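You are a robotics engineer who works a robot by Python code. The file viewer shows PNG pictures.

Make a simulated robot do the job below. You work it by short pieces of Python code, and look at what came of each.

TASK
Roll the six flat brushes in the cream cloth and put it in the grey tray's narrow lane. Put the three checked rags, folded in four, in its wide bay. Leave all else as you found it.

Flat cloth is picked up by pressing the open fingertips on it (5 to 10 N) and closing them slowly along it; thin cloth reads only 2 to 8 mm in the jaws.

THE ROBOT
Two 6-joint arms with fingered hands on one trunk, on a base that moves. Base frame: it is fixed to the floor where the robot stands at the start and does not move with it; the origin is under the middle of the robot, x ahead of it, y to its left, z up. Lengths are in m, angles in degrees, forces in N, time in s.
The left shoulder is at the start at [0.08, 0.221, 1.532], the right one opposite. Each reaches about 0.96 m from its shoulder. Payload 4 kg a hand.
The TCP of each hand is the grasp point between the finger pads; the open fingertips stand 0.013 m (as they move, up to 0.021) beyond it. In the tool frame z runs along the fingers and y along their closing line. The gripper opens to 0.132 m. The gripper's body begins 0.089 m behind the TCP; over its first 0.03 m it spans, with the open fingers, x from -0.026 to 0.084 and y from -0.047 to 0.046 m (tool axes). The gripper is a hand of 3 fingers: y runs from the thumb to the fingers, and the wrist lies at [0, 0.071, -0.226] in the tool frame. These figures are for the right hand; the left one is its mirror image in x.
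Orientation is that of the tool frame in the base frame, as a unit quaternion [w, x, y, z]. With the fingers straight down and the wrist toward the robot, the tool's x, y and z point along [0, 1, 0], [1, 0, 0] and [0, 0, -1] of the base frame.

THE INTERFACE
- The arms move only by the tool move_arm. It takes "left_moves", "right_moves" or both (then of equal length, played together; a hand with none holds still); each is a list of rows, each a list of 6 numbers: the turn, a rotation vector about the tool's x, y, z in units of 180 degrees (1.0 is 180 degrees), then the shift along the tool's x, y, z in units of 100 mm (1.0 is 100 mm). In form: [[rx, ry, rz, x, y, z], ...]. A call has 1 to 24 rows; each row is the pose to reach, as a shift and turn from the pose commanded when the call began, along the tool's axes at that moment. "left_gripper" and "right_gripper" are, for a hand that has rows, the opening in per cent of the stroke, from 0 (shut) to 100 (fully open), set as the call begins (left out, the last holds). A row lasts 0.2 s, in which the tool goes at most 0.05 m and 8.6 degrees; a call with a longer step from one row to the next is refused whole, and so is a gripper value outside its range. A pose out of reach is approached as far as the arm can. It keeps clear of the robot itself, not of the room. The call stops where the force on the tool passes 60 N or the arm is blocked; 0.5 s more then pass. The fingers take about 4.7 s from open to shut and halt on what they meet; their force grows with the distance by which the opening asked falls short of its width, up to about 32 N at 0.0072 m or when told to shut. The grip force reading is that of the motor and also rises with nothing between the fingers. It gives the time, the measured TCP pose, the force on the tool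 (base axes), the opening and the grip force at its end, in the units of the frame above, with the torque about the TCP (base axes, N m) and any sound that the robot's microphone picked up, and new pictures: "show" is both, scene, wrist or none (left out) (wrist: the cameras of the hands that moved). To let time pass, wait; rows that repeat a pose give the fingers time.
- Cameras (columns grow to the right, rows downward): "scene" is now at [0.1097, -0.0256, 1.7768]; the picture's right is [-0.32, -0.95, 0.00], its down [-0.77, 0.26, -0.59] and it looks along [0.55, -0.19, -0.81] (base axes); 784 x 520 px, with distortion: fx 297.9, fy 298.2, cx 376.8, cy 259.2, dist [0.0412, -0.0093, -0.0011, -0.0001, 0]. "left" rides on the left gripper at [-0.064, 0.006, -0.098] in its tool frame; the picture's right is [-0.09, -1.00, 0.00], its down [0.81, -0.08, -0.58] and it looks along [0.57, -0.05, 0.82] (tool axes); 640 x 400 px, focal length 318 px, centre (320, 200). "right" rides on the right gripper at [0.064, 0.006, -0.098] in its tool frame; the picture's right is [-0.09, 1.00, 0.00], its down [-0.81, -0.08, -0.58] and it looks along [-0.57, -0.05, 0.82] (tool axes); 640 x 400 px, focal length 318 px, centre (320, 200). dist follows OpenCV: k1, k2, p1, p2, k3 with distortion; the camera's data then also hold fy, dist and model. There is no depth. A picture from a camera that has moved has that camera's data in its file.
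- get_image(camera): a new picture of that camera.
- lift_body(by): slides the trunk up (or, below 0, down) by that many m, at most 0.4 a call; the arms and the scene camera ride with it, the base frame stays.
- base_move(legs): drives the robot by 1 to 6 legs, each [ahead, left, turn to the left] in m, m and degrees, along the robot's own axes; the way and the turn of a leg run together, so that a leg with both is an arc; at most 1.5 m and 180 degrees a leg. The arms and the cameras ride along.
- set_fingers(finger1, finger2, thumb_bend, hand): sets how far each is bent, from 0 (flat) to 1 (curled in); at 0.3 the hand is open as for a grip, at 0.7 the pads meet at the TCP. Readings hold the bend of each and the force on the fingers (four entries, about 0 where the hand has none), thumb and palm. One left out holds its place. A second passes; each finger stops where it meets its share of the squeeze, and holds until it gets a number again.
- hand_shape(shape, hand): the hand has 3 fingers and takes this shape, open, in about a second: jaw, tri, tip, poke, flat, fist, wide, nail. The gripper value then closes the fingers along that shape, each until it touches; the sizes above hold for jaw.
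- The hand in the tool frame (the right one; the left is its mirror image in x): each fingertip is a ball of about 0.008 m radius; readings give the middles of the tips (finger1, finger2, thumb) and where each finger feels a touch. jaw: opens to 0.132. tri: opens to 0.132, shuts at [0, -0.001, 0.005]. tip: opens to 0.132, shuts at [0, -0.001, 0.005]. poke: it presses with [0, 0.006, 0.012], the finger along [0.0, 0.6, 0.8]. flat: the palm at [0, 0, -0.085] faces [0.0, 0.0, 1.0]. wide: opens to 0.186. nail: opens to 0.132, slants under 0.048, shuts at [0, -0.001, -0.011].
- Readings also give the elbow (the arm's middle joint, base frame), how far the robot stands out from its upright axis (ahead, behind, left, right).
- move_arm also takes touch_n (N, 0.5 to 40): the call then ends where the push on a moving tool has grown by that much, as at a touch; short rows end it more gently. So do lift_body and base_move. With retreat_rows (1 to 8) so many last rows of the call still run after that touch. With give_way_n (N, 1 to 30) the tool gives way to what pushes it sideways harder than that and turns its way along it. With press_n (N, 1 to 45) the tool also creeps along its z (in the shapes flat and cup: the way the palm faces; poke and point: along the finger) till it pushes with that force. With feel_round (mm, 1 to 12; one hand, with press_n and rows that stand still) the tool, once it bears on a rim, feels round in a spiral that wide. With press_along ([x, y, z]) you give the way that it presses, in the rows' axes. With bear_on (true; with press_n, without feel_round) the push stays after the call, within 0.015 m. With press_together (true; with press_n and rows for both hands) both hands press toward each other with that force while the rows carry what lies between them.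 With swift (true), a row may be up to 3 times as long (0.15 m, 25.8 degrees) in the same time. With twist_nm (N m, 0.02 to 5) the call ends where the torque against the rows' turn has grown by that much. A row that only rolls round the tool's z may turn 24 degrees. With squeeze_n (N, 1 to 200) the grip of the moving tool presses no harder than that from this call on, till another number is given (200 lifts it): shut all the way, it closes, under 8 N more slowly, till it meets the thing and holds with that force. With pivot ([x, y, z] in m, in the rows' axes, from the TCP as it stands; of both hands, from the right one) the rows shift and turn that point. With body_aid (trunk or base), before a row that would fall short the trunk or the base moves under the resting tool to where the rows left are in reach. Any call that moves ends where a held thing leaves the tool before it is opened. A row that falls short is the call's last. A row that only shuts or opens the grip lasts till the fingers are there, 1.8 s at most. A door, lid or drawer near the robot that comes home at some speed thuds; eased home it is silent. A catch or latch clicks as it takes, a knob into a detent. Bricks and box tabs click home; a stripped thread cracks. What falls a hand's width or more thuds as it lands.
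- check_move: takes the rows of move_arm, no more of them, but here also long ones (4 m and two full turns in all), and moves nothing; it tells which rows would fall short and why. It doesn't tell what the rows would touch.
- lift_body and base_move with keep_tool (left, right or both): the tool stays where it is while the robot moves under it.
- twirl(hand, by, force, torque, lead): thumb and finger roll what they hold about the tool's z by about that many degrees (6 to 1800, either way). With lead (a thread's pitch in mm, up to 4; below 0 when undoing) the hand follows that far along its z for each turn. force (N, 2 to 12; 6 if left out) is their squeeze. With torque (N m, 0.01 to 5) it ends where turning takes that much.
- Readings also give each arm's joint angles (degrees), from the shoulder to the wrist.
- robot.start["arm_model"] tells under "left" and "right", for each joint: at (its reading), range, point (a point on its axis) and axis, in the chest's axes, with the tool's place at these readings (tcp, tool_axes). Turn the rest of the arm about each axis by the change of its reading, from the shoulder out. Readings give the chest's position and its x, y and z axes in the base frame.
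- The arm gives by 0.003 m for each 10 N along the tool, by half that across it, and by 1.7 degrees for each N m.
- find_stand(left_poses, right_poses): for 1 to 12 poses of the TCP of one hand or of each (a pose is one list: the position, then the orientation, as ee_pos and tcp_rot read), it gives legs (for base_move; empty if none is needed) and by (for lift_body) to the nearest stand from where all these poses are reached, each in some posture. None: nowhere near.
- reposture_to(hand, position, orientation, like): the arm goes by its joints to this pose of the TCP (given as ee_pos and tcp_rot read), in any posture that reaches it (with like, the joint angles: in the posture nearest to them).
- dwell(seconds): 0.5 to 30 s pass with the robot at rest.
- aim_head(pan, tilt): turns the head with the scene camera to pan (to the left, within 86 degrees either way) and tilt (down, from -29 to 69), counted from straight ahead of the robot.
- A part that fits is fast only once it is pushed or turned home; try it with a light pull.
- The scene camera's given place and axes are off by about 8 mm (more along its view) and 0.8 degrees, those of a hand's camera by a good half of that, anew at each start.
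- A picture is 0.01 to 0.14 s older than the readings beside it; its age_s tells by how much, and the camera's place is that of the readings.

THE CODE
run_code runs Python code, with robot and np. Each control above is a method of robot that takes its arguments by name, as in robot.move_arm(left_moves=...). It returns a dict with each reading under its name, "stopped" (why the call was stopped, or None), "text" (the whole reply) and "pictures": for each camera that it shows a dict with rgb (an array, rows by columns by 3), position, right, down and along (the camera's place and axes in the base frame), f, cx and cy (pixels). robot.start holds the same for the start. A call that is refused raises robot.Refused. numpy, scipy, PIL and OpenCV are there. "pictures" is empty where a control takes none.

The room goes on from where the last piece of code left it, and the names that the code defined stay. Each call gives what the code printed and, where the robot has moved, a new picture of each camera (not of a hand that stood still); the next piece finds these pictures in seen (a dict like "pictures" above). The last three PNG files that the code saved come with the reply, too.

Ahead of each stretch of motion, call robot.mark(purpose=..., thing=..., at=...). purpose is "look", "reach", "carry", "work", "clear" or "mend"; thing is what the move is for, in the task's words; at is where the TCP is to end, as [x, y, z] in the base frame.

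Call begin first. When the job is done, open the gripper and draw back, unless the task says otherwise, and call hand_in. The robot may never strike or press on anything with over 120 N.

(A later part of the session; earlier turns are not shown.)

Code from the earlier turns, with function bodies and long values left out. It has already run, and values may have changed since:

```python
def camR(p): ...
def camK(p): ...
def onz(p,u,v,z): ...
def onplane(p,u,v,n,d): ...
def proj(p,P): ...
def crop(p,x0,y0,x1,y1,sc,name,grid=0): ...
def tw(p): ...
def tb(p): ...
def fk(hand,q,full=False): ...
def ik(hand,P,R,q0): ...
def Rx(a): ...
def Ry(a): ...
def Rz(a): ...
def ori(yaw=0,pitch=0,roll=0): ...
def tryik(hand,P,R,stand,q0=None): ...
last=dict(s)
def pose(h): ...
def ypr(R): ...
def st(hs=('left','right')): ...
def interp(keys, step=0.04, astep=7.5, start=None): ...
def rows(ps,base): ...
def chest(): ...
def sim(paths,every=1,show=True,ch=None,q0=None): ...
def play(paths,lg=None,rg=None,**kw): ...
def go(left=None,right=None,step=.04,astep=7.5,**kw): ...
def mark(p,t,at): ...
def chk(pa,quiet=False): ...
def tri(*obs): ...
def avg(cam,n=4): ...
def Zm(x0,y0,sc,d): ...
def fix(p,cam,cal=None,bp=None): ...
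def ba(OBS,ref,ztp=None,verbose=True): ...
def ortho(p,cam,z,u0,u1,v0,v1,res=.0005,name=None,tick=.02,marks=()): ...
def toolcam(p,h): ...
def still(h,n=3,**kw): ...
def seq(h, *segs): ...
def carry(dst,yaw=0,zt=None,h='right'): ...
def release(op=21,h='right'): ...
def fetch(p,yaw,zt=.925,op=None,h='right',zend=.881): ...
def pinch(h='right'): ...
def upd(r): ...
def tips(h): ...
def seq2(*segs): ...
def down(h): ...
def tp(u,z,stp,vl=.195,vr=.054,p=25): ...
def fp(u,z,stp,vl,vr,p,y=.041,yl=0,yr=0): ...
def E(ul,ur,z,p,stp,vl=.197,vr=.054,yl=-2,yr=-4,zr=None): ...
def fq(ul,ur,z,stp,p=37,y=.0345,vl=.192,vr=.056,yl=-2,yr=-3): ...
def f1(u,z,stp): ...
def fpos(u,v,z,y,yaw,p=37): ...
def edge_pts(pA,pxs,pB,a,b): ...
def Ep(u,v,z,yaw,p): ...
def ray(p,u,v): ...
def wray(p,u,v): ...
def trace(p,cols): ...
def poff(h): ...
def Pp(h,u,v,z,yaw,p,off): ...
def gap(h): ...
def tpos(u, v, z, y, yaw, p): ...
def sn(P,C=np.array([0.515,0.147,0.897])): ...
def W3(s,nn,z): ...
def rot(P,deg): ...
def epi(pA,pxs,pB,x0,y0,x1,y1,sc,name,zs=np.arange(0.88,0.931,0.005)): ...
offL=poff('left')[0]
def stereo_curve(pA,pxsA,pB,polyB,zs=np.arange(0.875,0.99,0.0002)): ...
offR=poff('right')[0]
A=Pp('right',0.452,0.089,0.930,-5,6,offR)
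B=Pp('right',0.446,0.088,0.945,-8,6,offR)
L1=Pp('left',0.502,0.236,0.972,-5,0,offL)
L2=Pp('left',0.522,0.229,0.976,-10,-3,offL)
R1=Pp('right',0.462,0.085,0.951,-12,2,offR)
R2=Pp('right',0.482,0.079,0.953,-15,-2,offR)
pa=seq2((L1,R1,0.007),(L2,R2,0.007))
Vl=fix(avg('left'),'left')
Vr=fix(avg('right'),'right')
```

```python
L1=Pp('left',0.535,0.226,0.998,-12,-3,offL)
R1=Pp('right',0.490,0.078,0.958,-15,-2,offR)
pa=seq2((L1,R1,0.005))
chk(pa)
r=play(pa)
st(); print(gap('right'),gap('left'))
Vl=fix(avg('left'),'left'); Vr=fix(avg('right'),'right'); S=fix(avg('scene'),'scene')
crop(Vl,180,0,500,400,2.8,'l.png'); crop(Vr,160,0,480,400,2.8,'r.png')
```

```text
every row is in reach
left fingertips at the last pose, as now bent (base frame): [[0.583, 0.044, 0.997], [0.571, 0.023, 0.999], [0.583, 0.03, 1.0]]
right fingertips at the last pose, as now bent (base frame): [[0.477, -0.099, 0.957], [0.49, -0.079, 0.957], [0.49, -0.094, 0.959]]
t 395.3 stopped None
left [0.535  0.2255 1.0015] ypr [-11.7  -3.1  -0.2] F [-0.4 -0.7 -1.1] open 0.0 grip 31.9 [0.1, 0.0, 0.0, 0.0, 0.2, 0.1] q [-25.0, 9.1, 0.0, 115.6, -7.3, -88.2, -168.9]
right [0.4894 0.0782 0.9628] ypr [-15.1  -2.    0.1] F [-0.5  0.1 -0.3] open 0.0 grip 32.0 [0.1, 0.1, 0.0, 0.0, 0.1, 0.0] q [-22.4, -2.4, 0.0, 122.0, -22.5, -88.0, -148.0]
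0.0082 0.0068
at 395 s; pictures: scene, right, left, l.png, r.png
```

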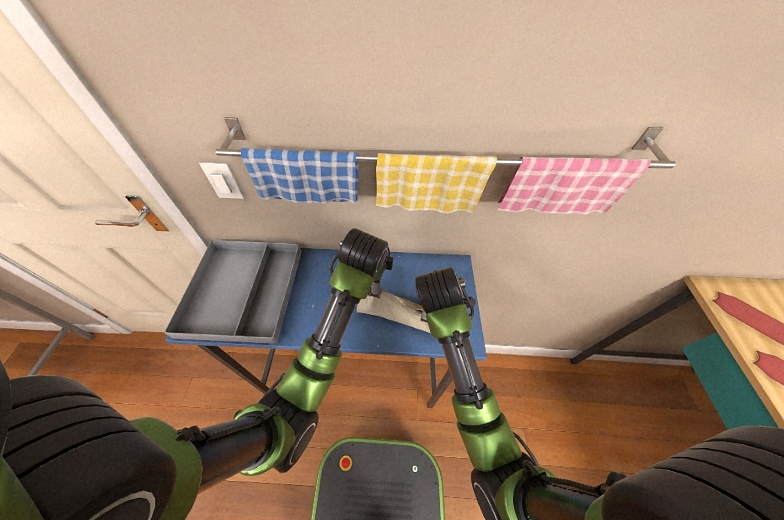

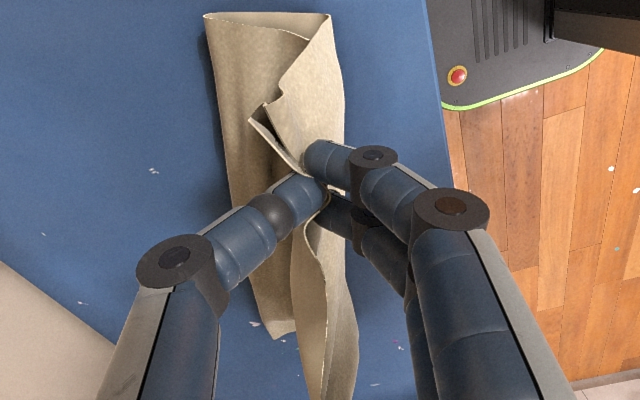

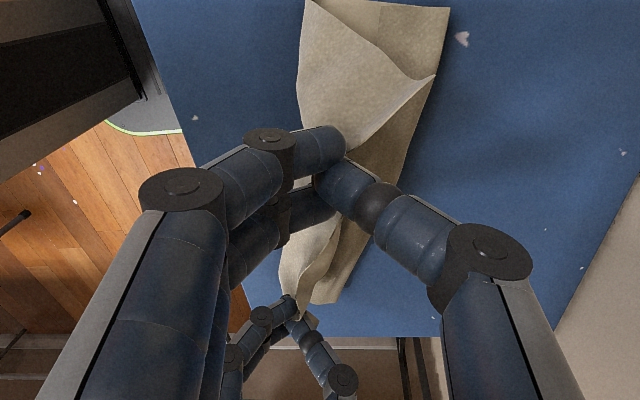

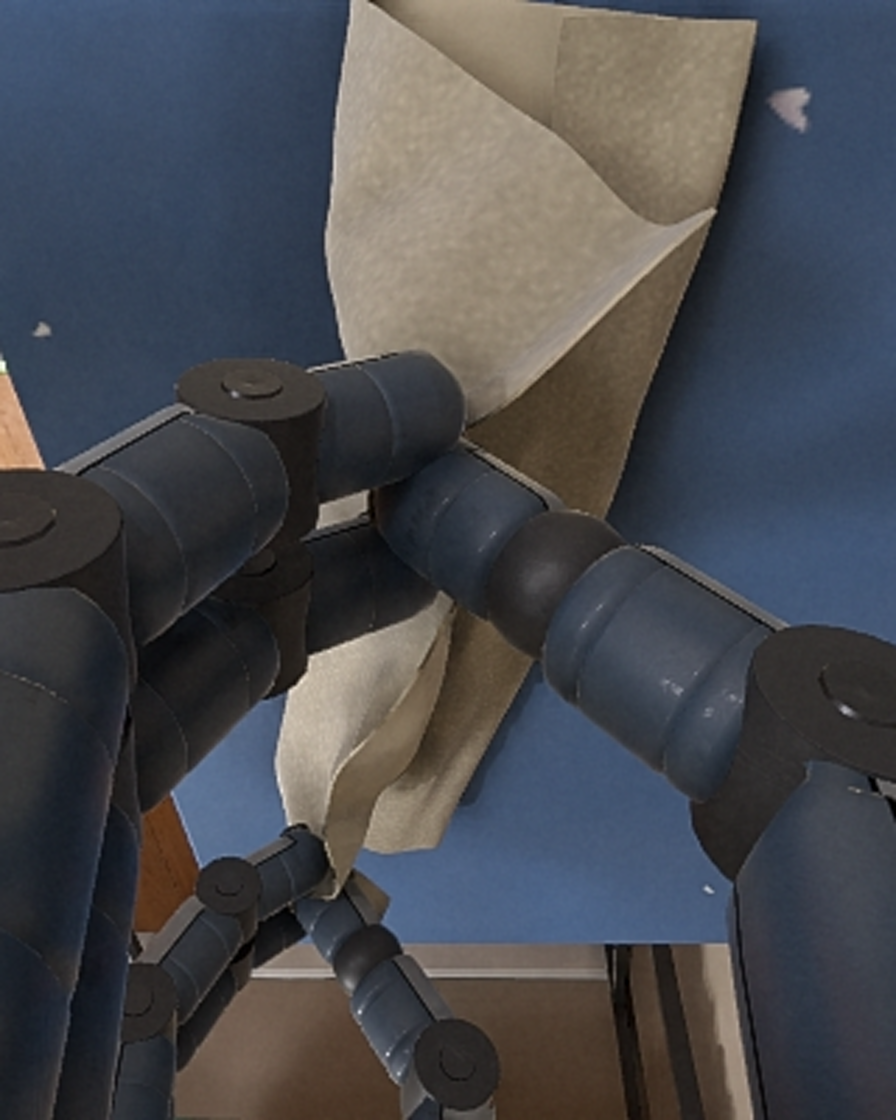

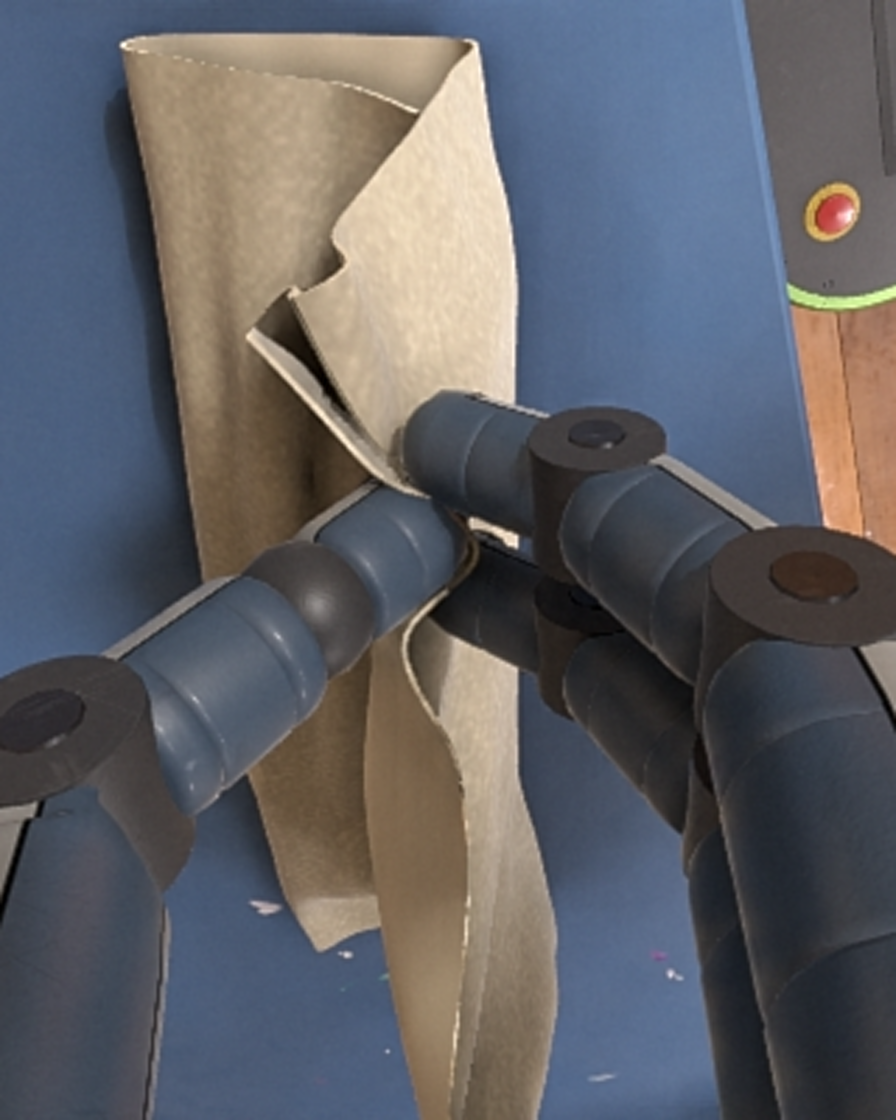

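```python
Vl42,Vr42,S42=Vl,Vr,S
ortho(Vr,None,0.89,0.40,0.64,-0.01,0.31,0.0003,'or.png',0.02)
ortho(Vl,None,0.89,0.40,0.64,-0.01,0.31,0.0003,'ol.png',0.02)
ortho(S,None,0.89,0.40,0.64,-0.01,0.31,0.0003,'os.png',0.02)
print('far fold left',tri((Vl,449,7),(Vr,274,339)),'far fold right',tri((Vl,334,302),(Vr,204,16)))
print('right corner',tri((Vl,318.5,324),(Vr,249,119)))
r=upd(robot.dwell(seconds=0.5)) if False else None
print({k:v for k,v in last.items() if 'torque' in k or 'force' in k})
```

```text
far fold left (array([0.6003, 0.2626, 0.8899]), [0.2, 0.1]) far fold right (array([0.516 , 0.0079, 0.8961]), [0.7, 1.6])
right corner (array([0.5059, 0.0447, 0.9451]), [0.8, 1.7])
{'left_contact_force': [-0.6, -0.5, -1.1], 'left_wrist_torque': [0.02, -0.11, 0.02], 'left_finger_force': 31.9, 'left_finger forces': [0.1, 0.0, 0.0, 0.0, 0.2, 0.1], 'right_contact_force': [-0.4, 0.3, -0.3], 'right_wrist_torque': [-0.06, -0.07, 0.01], 'right_finger_force': 32.0, 'right_finger forces': [0.1, 0.1, 0.0, 0.0, 0.1, 0.0], 'left_mean force': [-0.55, -0.6, -0.11], 'right_mean force': [-1.21, 0.16, -0.05]}
at 395 s; pictures: or.png, ol.png, os.png
```

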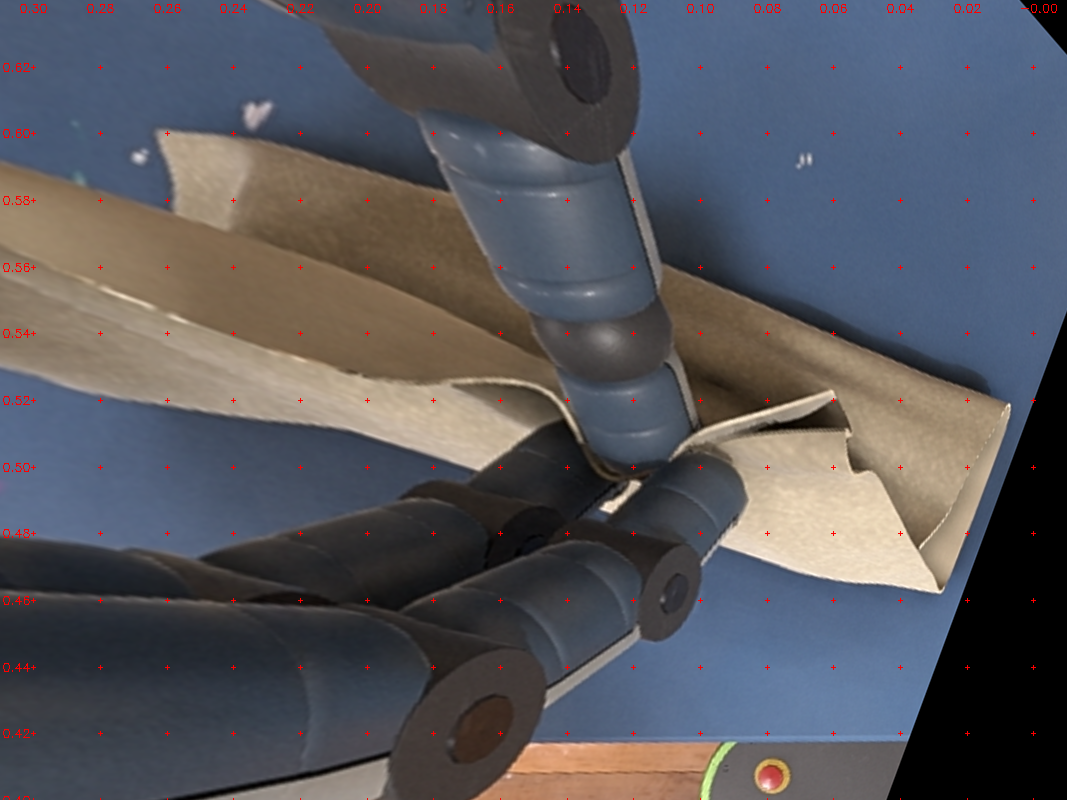

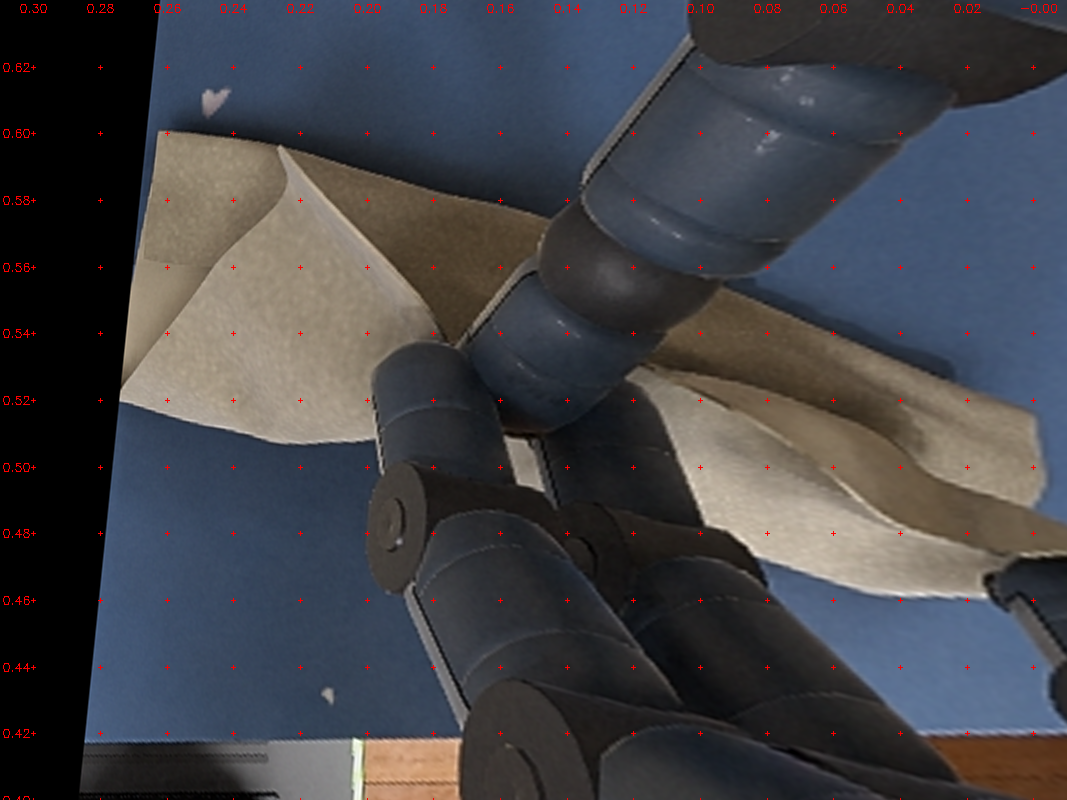

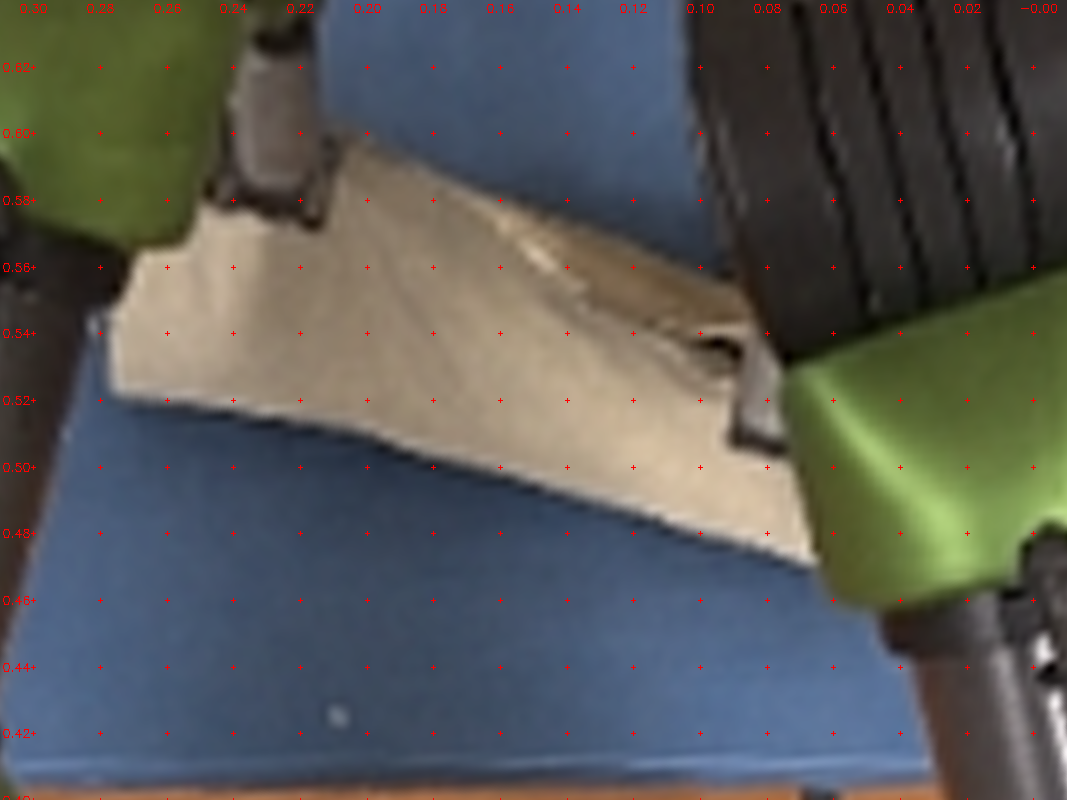

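```python
print([ (j['range']) for j in robot.start['arm_model']['left']['joints']] if 'joints' in robot.start['arm_model']['left'] else robot.start['arm_model']['left'].keys())
mark('work','cream cloth',(0.61,0.208,0.913))
Ls=[(0.566,0.219,0.989,-14,-4),(0.594,0.213,0.966,-16,-6),(0.610,0.209,0.936,-17,-8),(0.612,0.208,0.912,-17,-10)]
Rs=[(0.504,0.075,0.955,-16,-3),(0.519,0.071,0.945,-17,-5),(0.531,0.067,0.931,-18,-8),(0.537,0.065,0.920,-18,-10)]
pa=seq2(*[(Pp('left',*l,offL),Pp('right',*r_,offR),0.009) for l,r_ in zip(Ls,Rs)])
chk(pa)
```

```text
dict_keys(['at', 'range', 'point', 'axis', 'slides', 'tcp', 'tool_axes'])
left hand would fall short: row 8, 9, 10, 11, 12, 13, 14, 15, 16 (row 8: joint 6 at its end (1 is at the shoulder); short by 0.008 m and 1.0 degrees; no clear posture reaches the last pose from here; it does with the base 0.1 m ahead and 0.0 to the left; it does with the tool turned by [-12.0, 9.0, 3.0] degrees about the base axes; with body_aid the robot looks for a place from which the rows are in reach)
left fingertips at the last pose, as now bent (base frame): [[0.65, 0.001, 0.911], [0.637, -0.019, 0.914], [0.649, -0.013, 0.913]]
right fingertips at the last pose, as now bent (base frame): [[0.516, -0.127, 0.921], [0.53, -0.108, 0.92], [0.53, -0.122, 0.921]]
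at 395 s; pictures: scene
```

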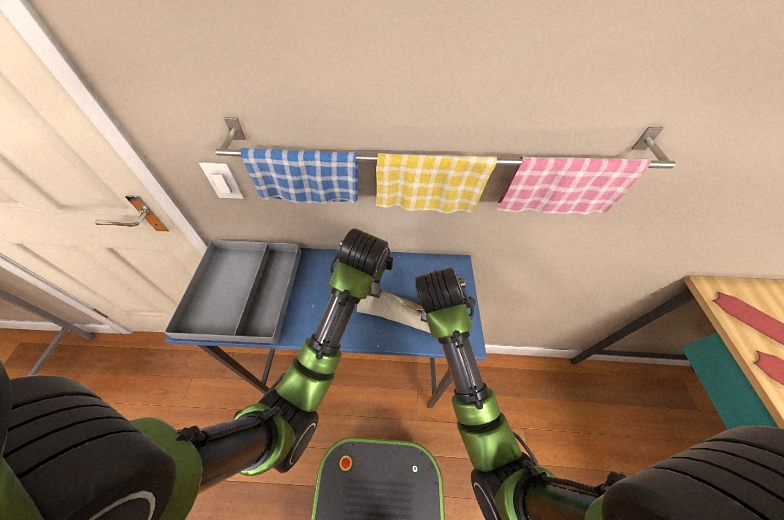

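```python
print(robot.start['arm_model']['left']['range'])
Ls=[(0.566,0.219,0.989,-12,-2),(0.594,0.213,0.966,-13,-1),(0.610,0.209,0.936,-13,-1),(0.612,0.208,0.912,-13,-2)]
pa=seq2(*[(Pp('left',*l,offL),Pp('right',*r_,offR),0.009) for l,r_ in zip(Ls,Rs)])
chk(pa)
```

```text
[[-107.0, 107.0], [-66.0, 124.0], [0.0, 0.0], [2.0, 147.0], [-164.0, 164.0], [-115.0, 115.0], [-172.0, 172.0]]
every row is in reach
left fingertips at the last pose, as now bent (base frame): [[0.65, 0.001, 0.911], [0.638, -0.019, 0.913], [0.649, -0.012, 0.914]]
right fingertips at the last pose, as now bent (base frame): [[0.516, -0.127, 0.921], [0.53, -0.108, 0.92], [0.53, -0.122, 0.921]]
at 395 s; pictures: scene
```

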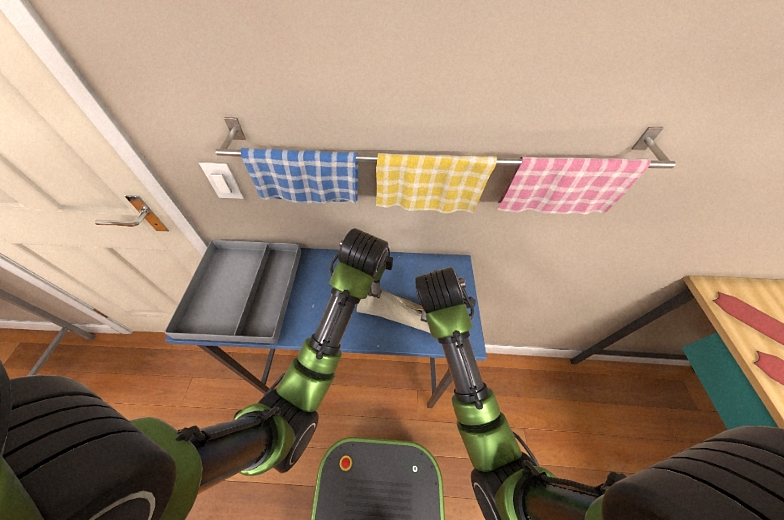

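```python
r=play(pa)
st(); print(gap('right'),gap('left'))
Vl=fix(avg('left'),'left'); Vr=fix(avg('right'),'right'); S=fix(avg('scene'),'scene')
crop(Vl,0,0,640,400,2,'l.png'); crop(Vr,0,0,640,400,2,'r.png'); ortho(S,None,0.895,0.42,0.66,-0.01,0.31,0.0003,'os.png',0.02)
```

```text
t 399.1 stopped None
left [0.6124 0.2081 0.9158] ypr [-13.1  -1.8   0.2] F [-0.9 -1.1 -0.2] open 0.0 grip 32.1 [0.1, 0.0, 0.0, 0.0, 0.0, 0.0] q [-23.2, 15.2, 0.0, 92.0, -6.3, -69.4, -169.8]
right [0.5368 0.0647 0.9258] ypr [-17.9 -10.   -0.2] F [ 1.  -0.3 -0.1] open 0.0 grip 32.0 [0.0, 0.0, 0.0, 0.0, 0.0, 0.0] q [-17.0, 6.6, 0.0, 106.2, -19.4, -88.2, -149.8]
0.0082 0.0061
at 400 s; pictures: scene, right, left, l.png, r.png, os.png
```

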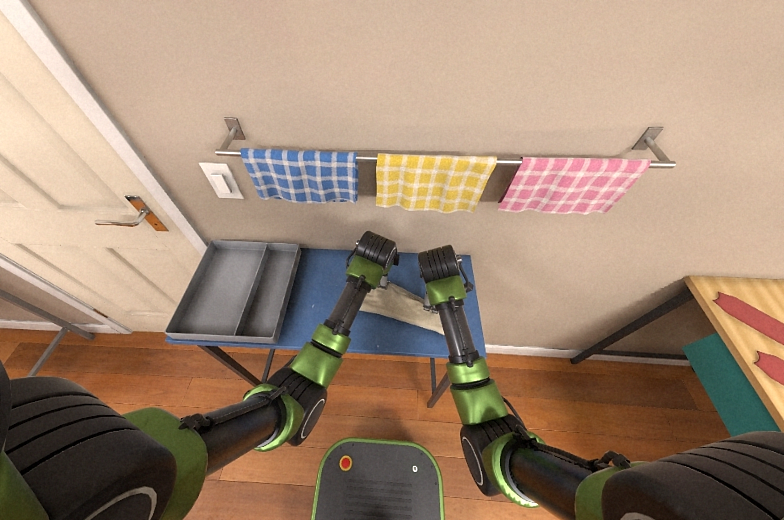

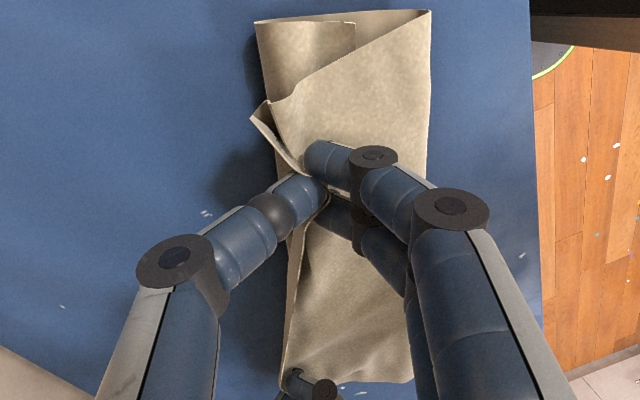

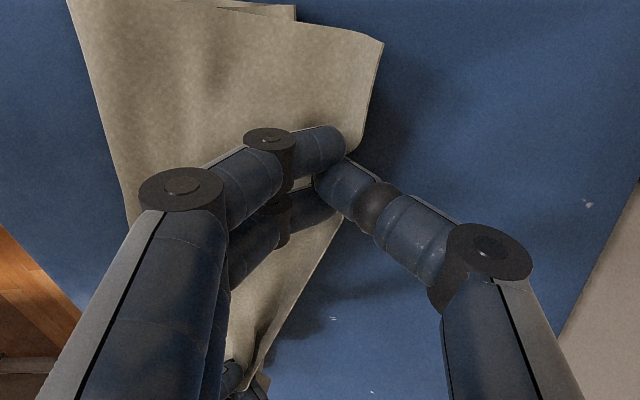

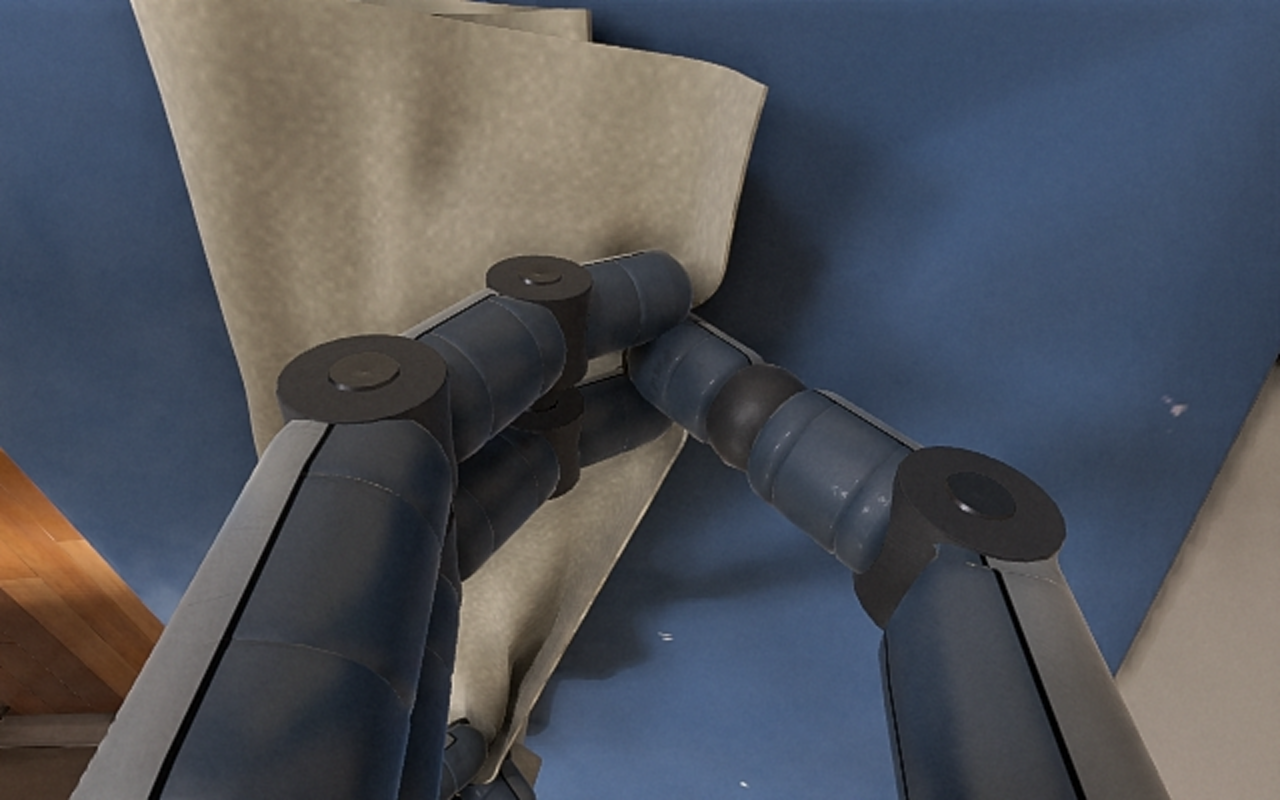

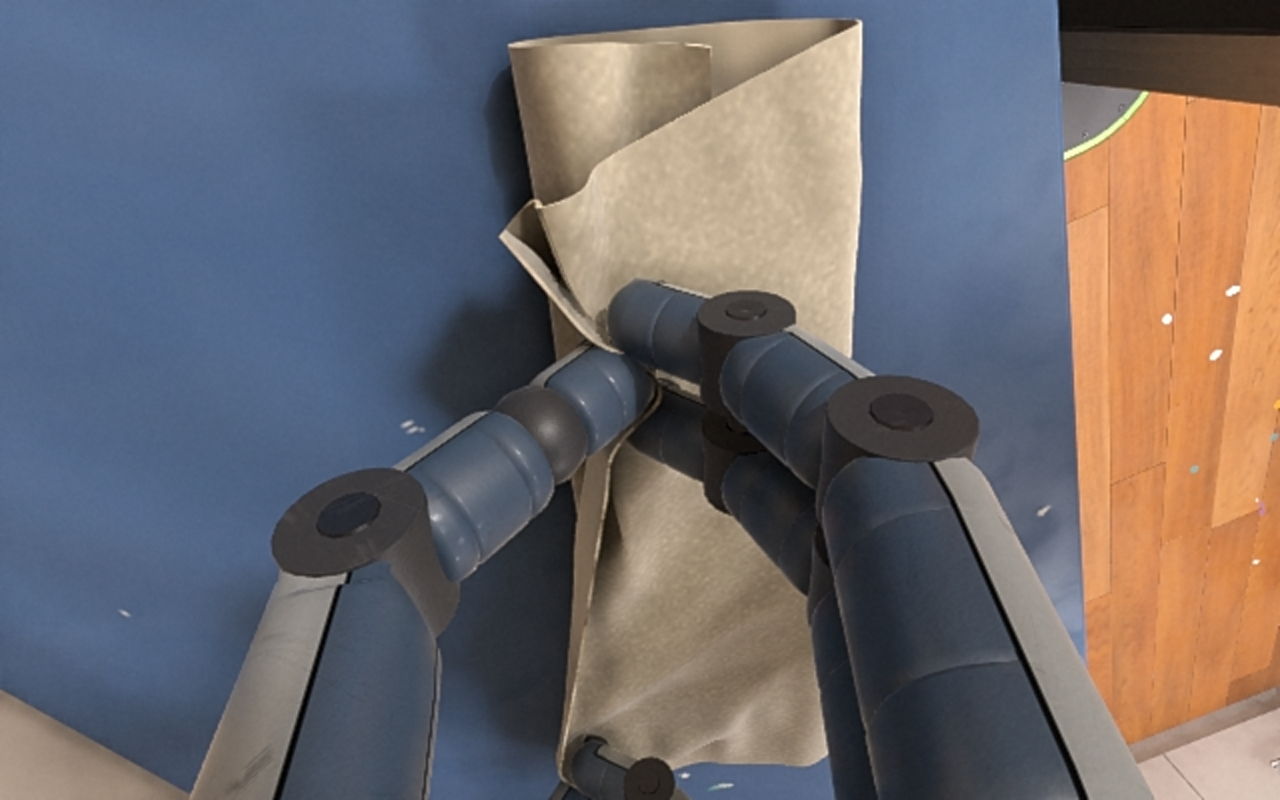

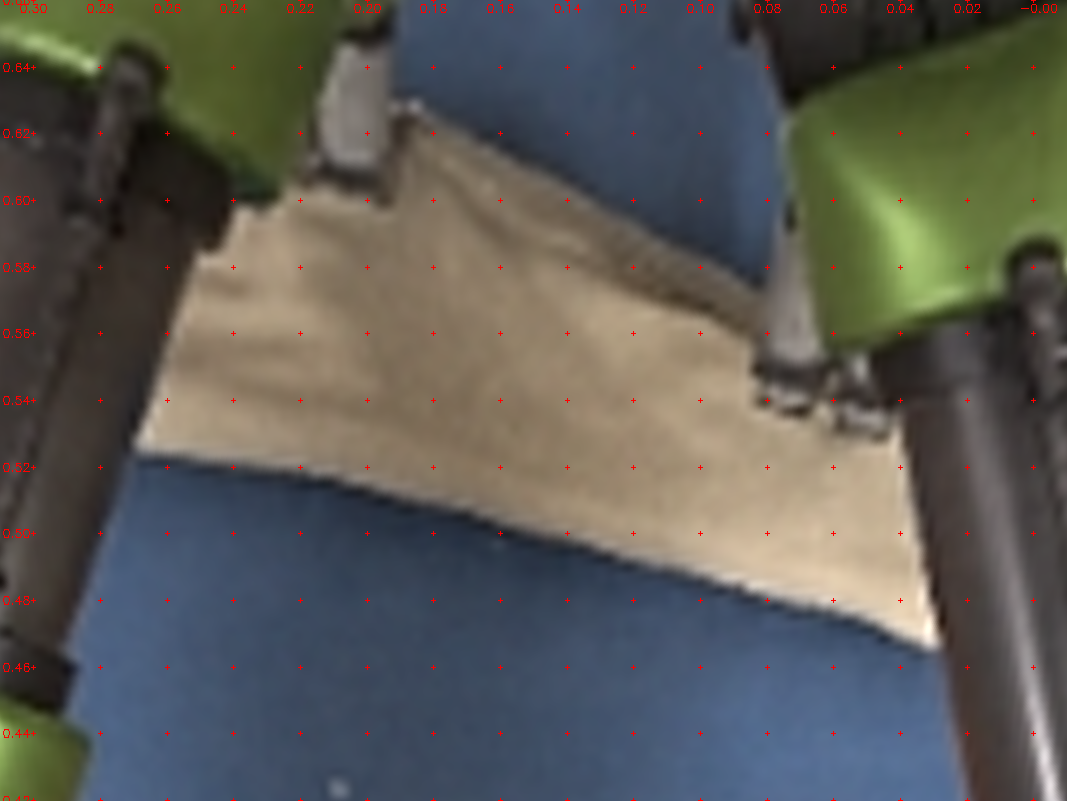

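```python
Vl43,Vr43,S43=Vl,Vr,S
print('before: far fold right',tw(np.ravel(onz(Vr,255,22,0.895))),'near fold right',tw(np.ravel(onz(Vr,430,10,0.895))),'far fold left',tw(np.ravel(onz(Vl,295,5,0.89))))
mark('work','cream cloth',(0.624,0.205,0.908))
pa=seq2((Pp('left',0.624,0.205,0.905,-13,-2,offL),Pp('right',0.556,0.059,0.913,-18,-10,offR),0.005))
chk(pa)
r=play(pa)
st(); print(gap('right'),gap('left'))
Vl=fix(avg('left'),'left'); Vr=fix(avg('right'),'right'); S=fix(avg('scene'),'scene')
crop(Vl,0,0,640,400,2,'l.png'); crop(Vr,0,0,640,400,2,'r.png'); ortho(S,None,0.895,0.42,0.66,-0.01,0.31,0.0003,'os.png',0.02)
```

```text
before: far fold right [0.5304 0.0033 0.895 ] near fold right [0.4662 0.0266 0.895 ] far fold left [0.6048 0.2604 0.89  ]
every row is in reach
left fingertips at the last pose, as now bent (base frame): [[0.66, -0.006, 0.905], [0.647, -0.026, 0.906], [0.659, -0.019, 0.906]]
right fingertips at the last pose, as now bent (base frame): [[0.532, -0.138, 0.914], [0.547, -0.119, 0.912], [0.546, -0.134, 0.914]]
t 401.2 stopped None
left [0.6238 0.2047 0.9078] ypr [-13.1  -2.4   0.2] F [-1.1 -0.8 -0.1] open 0.0 grip 32.5 [0.1, 0.0, 0.1, 0.0, 0.1, 0.0] q [-22.9, 17.1, 0.0, 88.1, -6.1, -67.9, -169.8]
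right [0.5565 0.0593 0.918 ] ypr [-17.9  -9.8  -0.2] F [0.5 0.1 0. ] open 0.0 grip 31.4 [0.0, 0.0, 0.1, 0.0, 0.0, 0.0] q [-15.5, 8.7, 0.0, 102.1, -18.8, -85.9, -150.5]
0.0082 0.0061
at 401 s; pictures: scene, right, left, l.png, r.png, os.png
```

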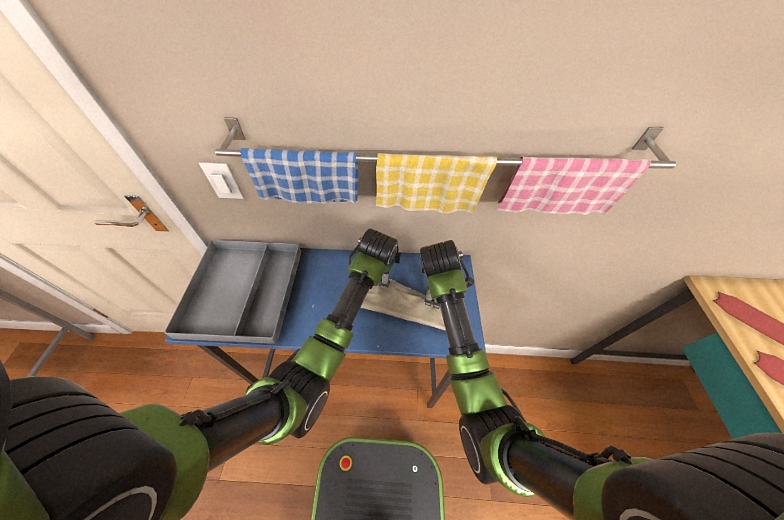

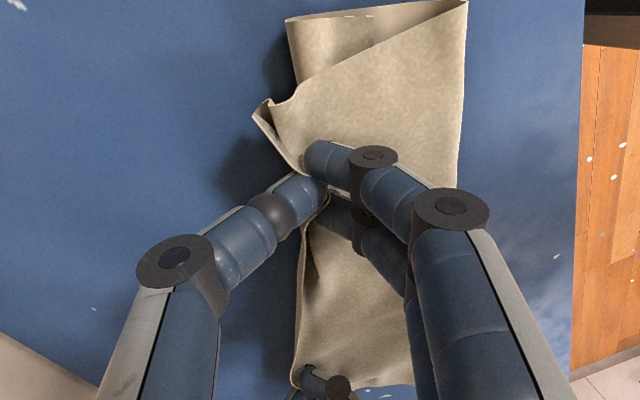

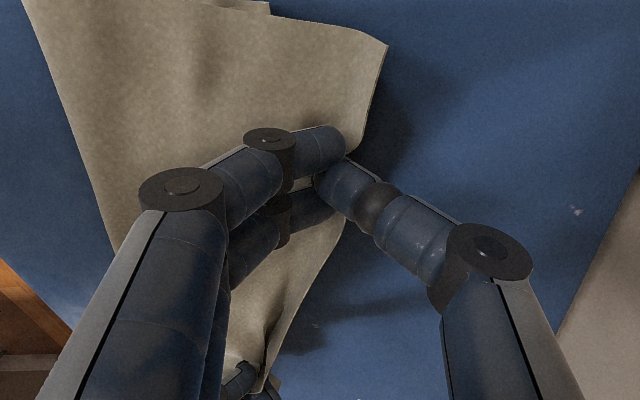

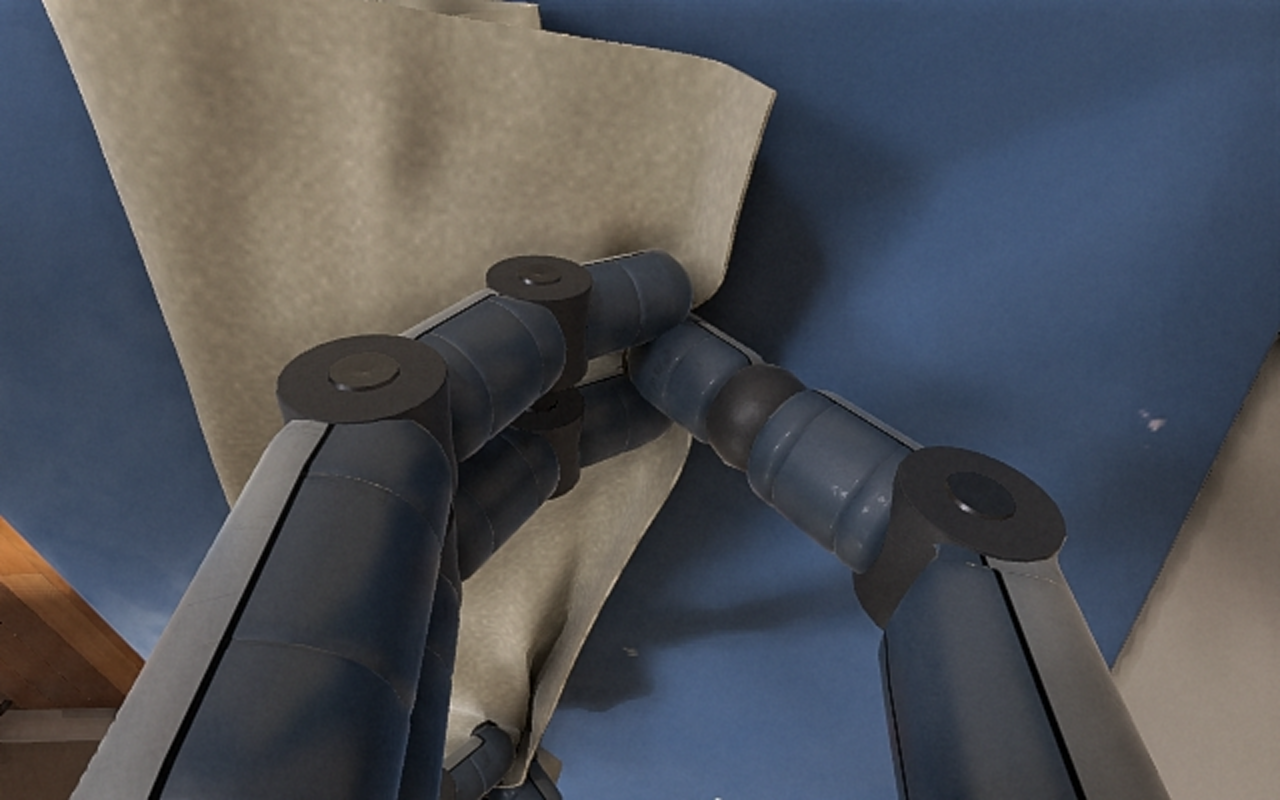

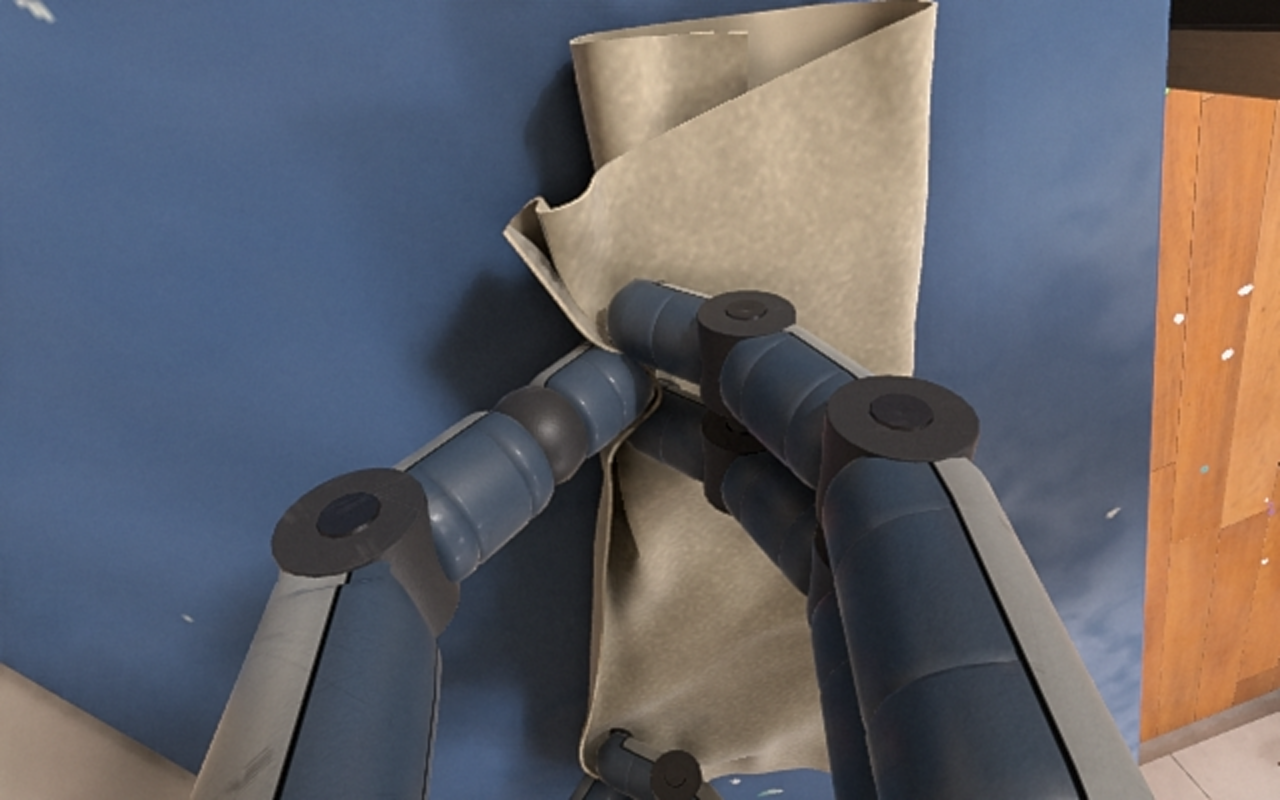

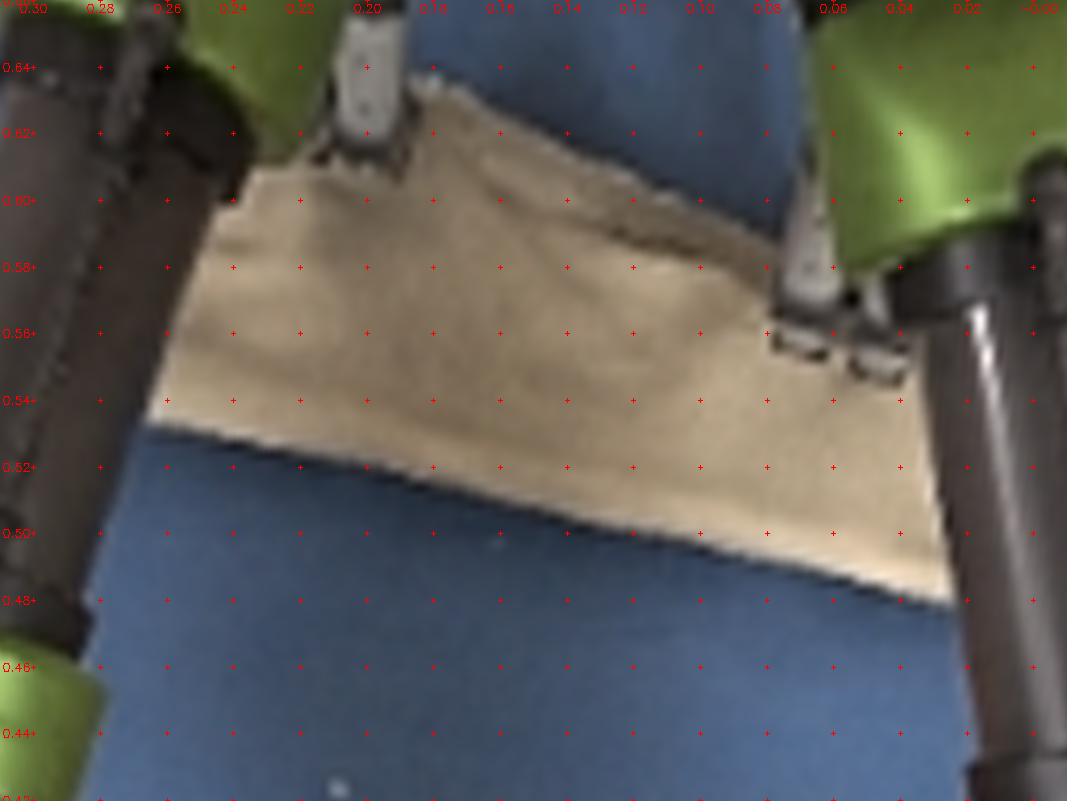

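```python
Vl44,Vr44,S44=Vl,Vr,S
print('after: far fold right',tw(np.ravel(onz(Vr,286,20,0.895))),'near fold right',tw(np.ravel(onz(Vr,467,1,0.895))),'far fold left',tw(np.ravel(onz(Vl,269,3,0.89))))
print('far flap corner before',tw(np.ravel(onz(Vr43,355,23,0.897))),'after',tw(np.ravel(onz(Vr,373,16,0.897))))
print('left corner',tw(np.ravel(onz(Vl,387,46,0.905))))
ortho(Vr,None,0.90,0.44,0.68,-0.01,0.31,0.0003,'or.png',0.02)
ortho(Vl,None,0.90,0.44,0.68,-0.01,0.31,0.0003,'ol.png',0.02)
```

```text
after: far fold right [0.5401 0.0009 0.895 ] near fold right [0.4754 0.0222 0.895 ] far fold left [0.6091 0.2588 0.89  ]
far flap corner before [0.4961 0.0185 0.897 ] after [0.511  0.0121 0.897 ]
left corner [0.6447 0.2443 0.905 ]
at 401 s; pictures: or.png, ol.png
```

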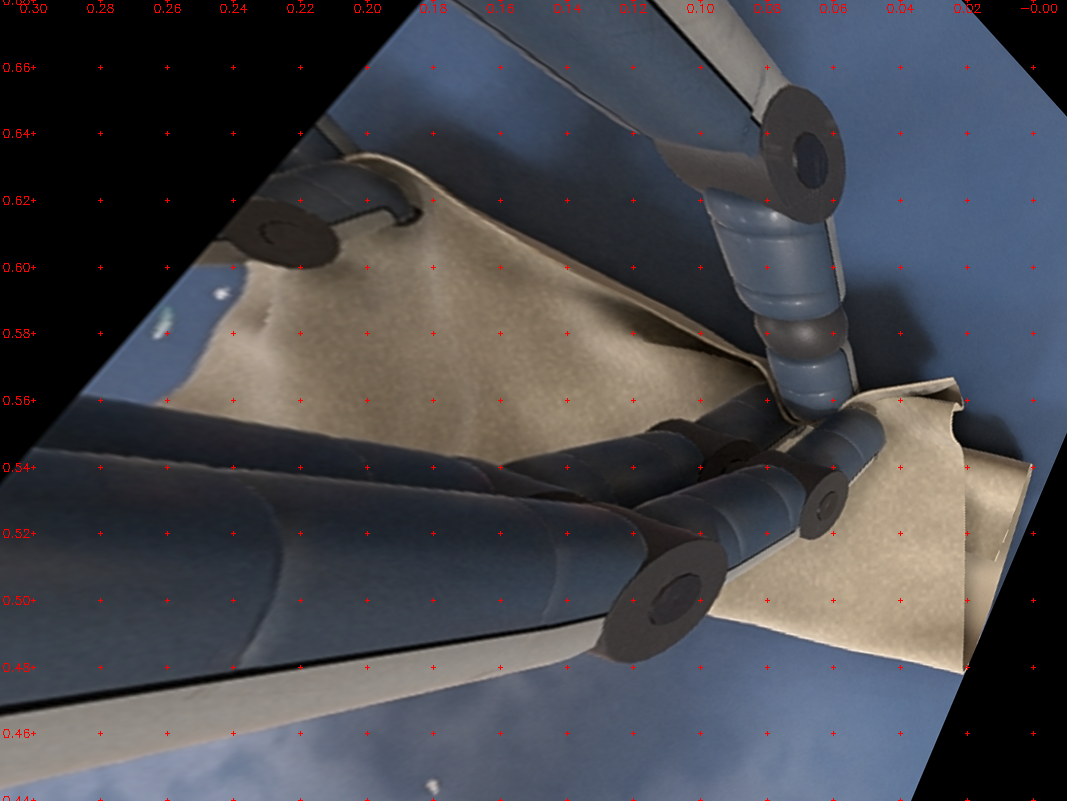

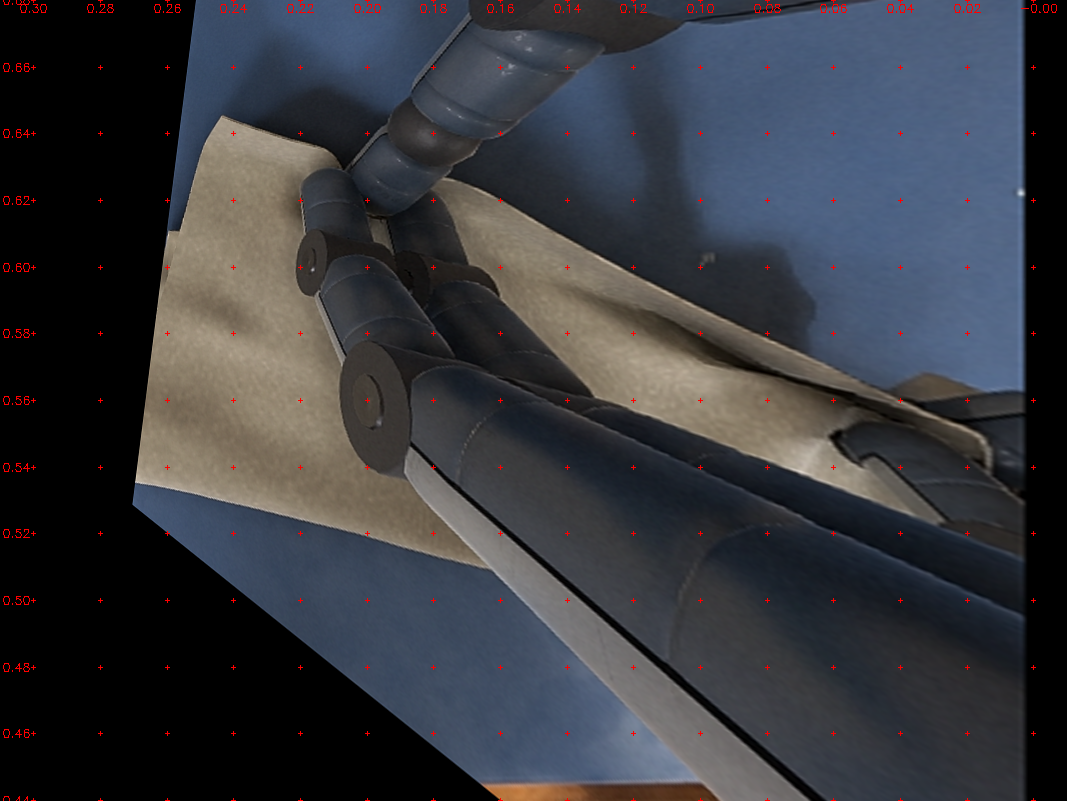

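```python
mark('clear','cream cloth',(0.635,0.202,0.912))
pa=seq2((Pp('left',0.635,0.2025,0.907,-13,0,offL),Pp('right',0.568,0.055,0.915,-18,-6,offR),0.006))
chk(pa)
r=play(pa,lg=14,rg=14)
st(); print(tips('left'),tips('right'))
Vl=fix(avg('left'),'left'); Vr=fix(avg('right'),'right'); S=fix(avg('scene'),'scene')
crop(Vl,0,0,640,400,2,'l.png'); crop(Vr,0,0,640,400,2,'r.png'); ortho(S,None,0.895,0.44,0.68,-0.01,0.31,0.0003,'os.png',0.02)
```

```text
every row is in reach
left fingertips at the last pose, as now bent (base frame): [[0.669, -0.012, 0.907], [0.657, -0.032, 0.908], [0.669, -0.025, 0.909]]
right fingertips at the last pose, as now bent (base frame): [[0.542, -0.146, 0.915], [0.556, -0.127, 0.914], [0.555, -0.142, 0.916]]
t 402.3 stopped None
left [0.6352 0.2025 0.9109] ypr [-13.1   0.2  -0.2] F [-0.4 -0.6 -0.3] open 0.0186 grip 0.0 [0.1, 0.1, 0.0, 0.1, 0.0, 0.1] q [-23.0, 17.4, 0.0, 87.7, -6.9, -65.3, -169.7]
right [0.5669 0.055  0.9201] ypr [-17.8  -6.2  -0. ] F [ 0.4  0.1 -0.3] open 0.0208 grip 0.1 [0.0, 0.0, 0.0, 0.0, 0.0, 0.0] q [-15.0, 7.9, 0.0, 103.1, -19.3, -82.4, -150.1]
[[0.6207 0.2189 0.9059]
 [0.615  0.194  0.9063]
 [0.6534 0.1977 0.9066]] [[0.545  0.0493 0.9179]
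 [0.5528 0.0712 0.9163]
 [0.5847 0.0494 0.9138]]
at 402 s; pictures: scene, right, left, l.png, r.png, os.png
```

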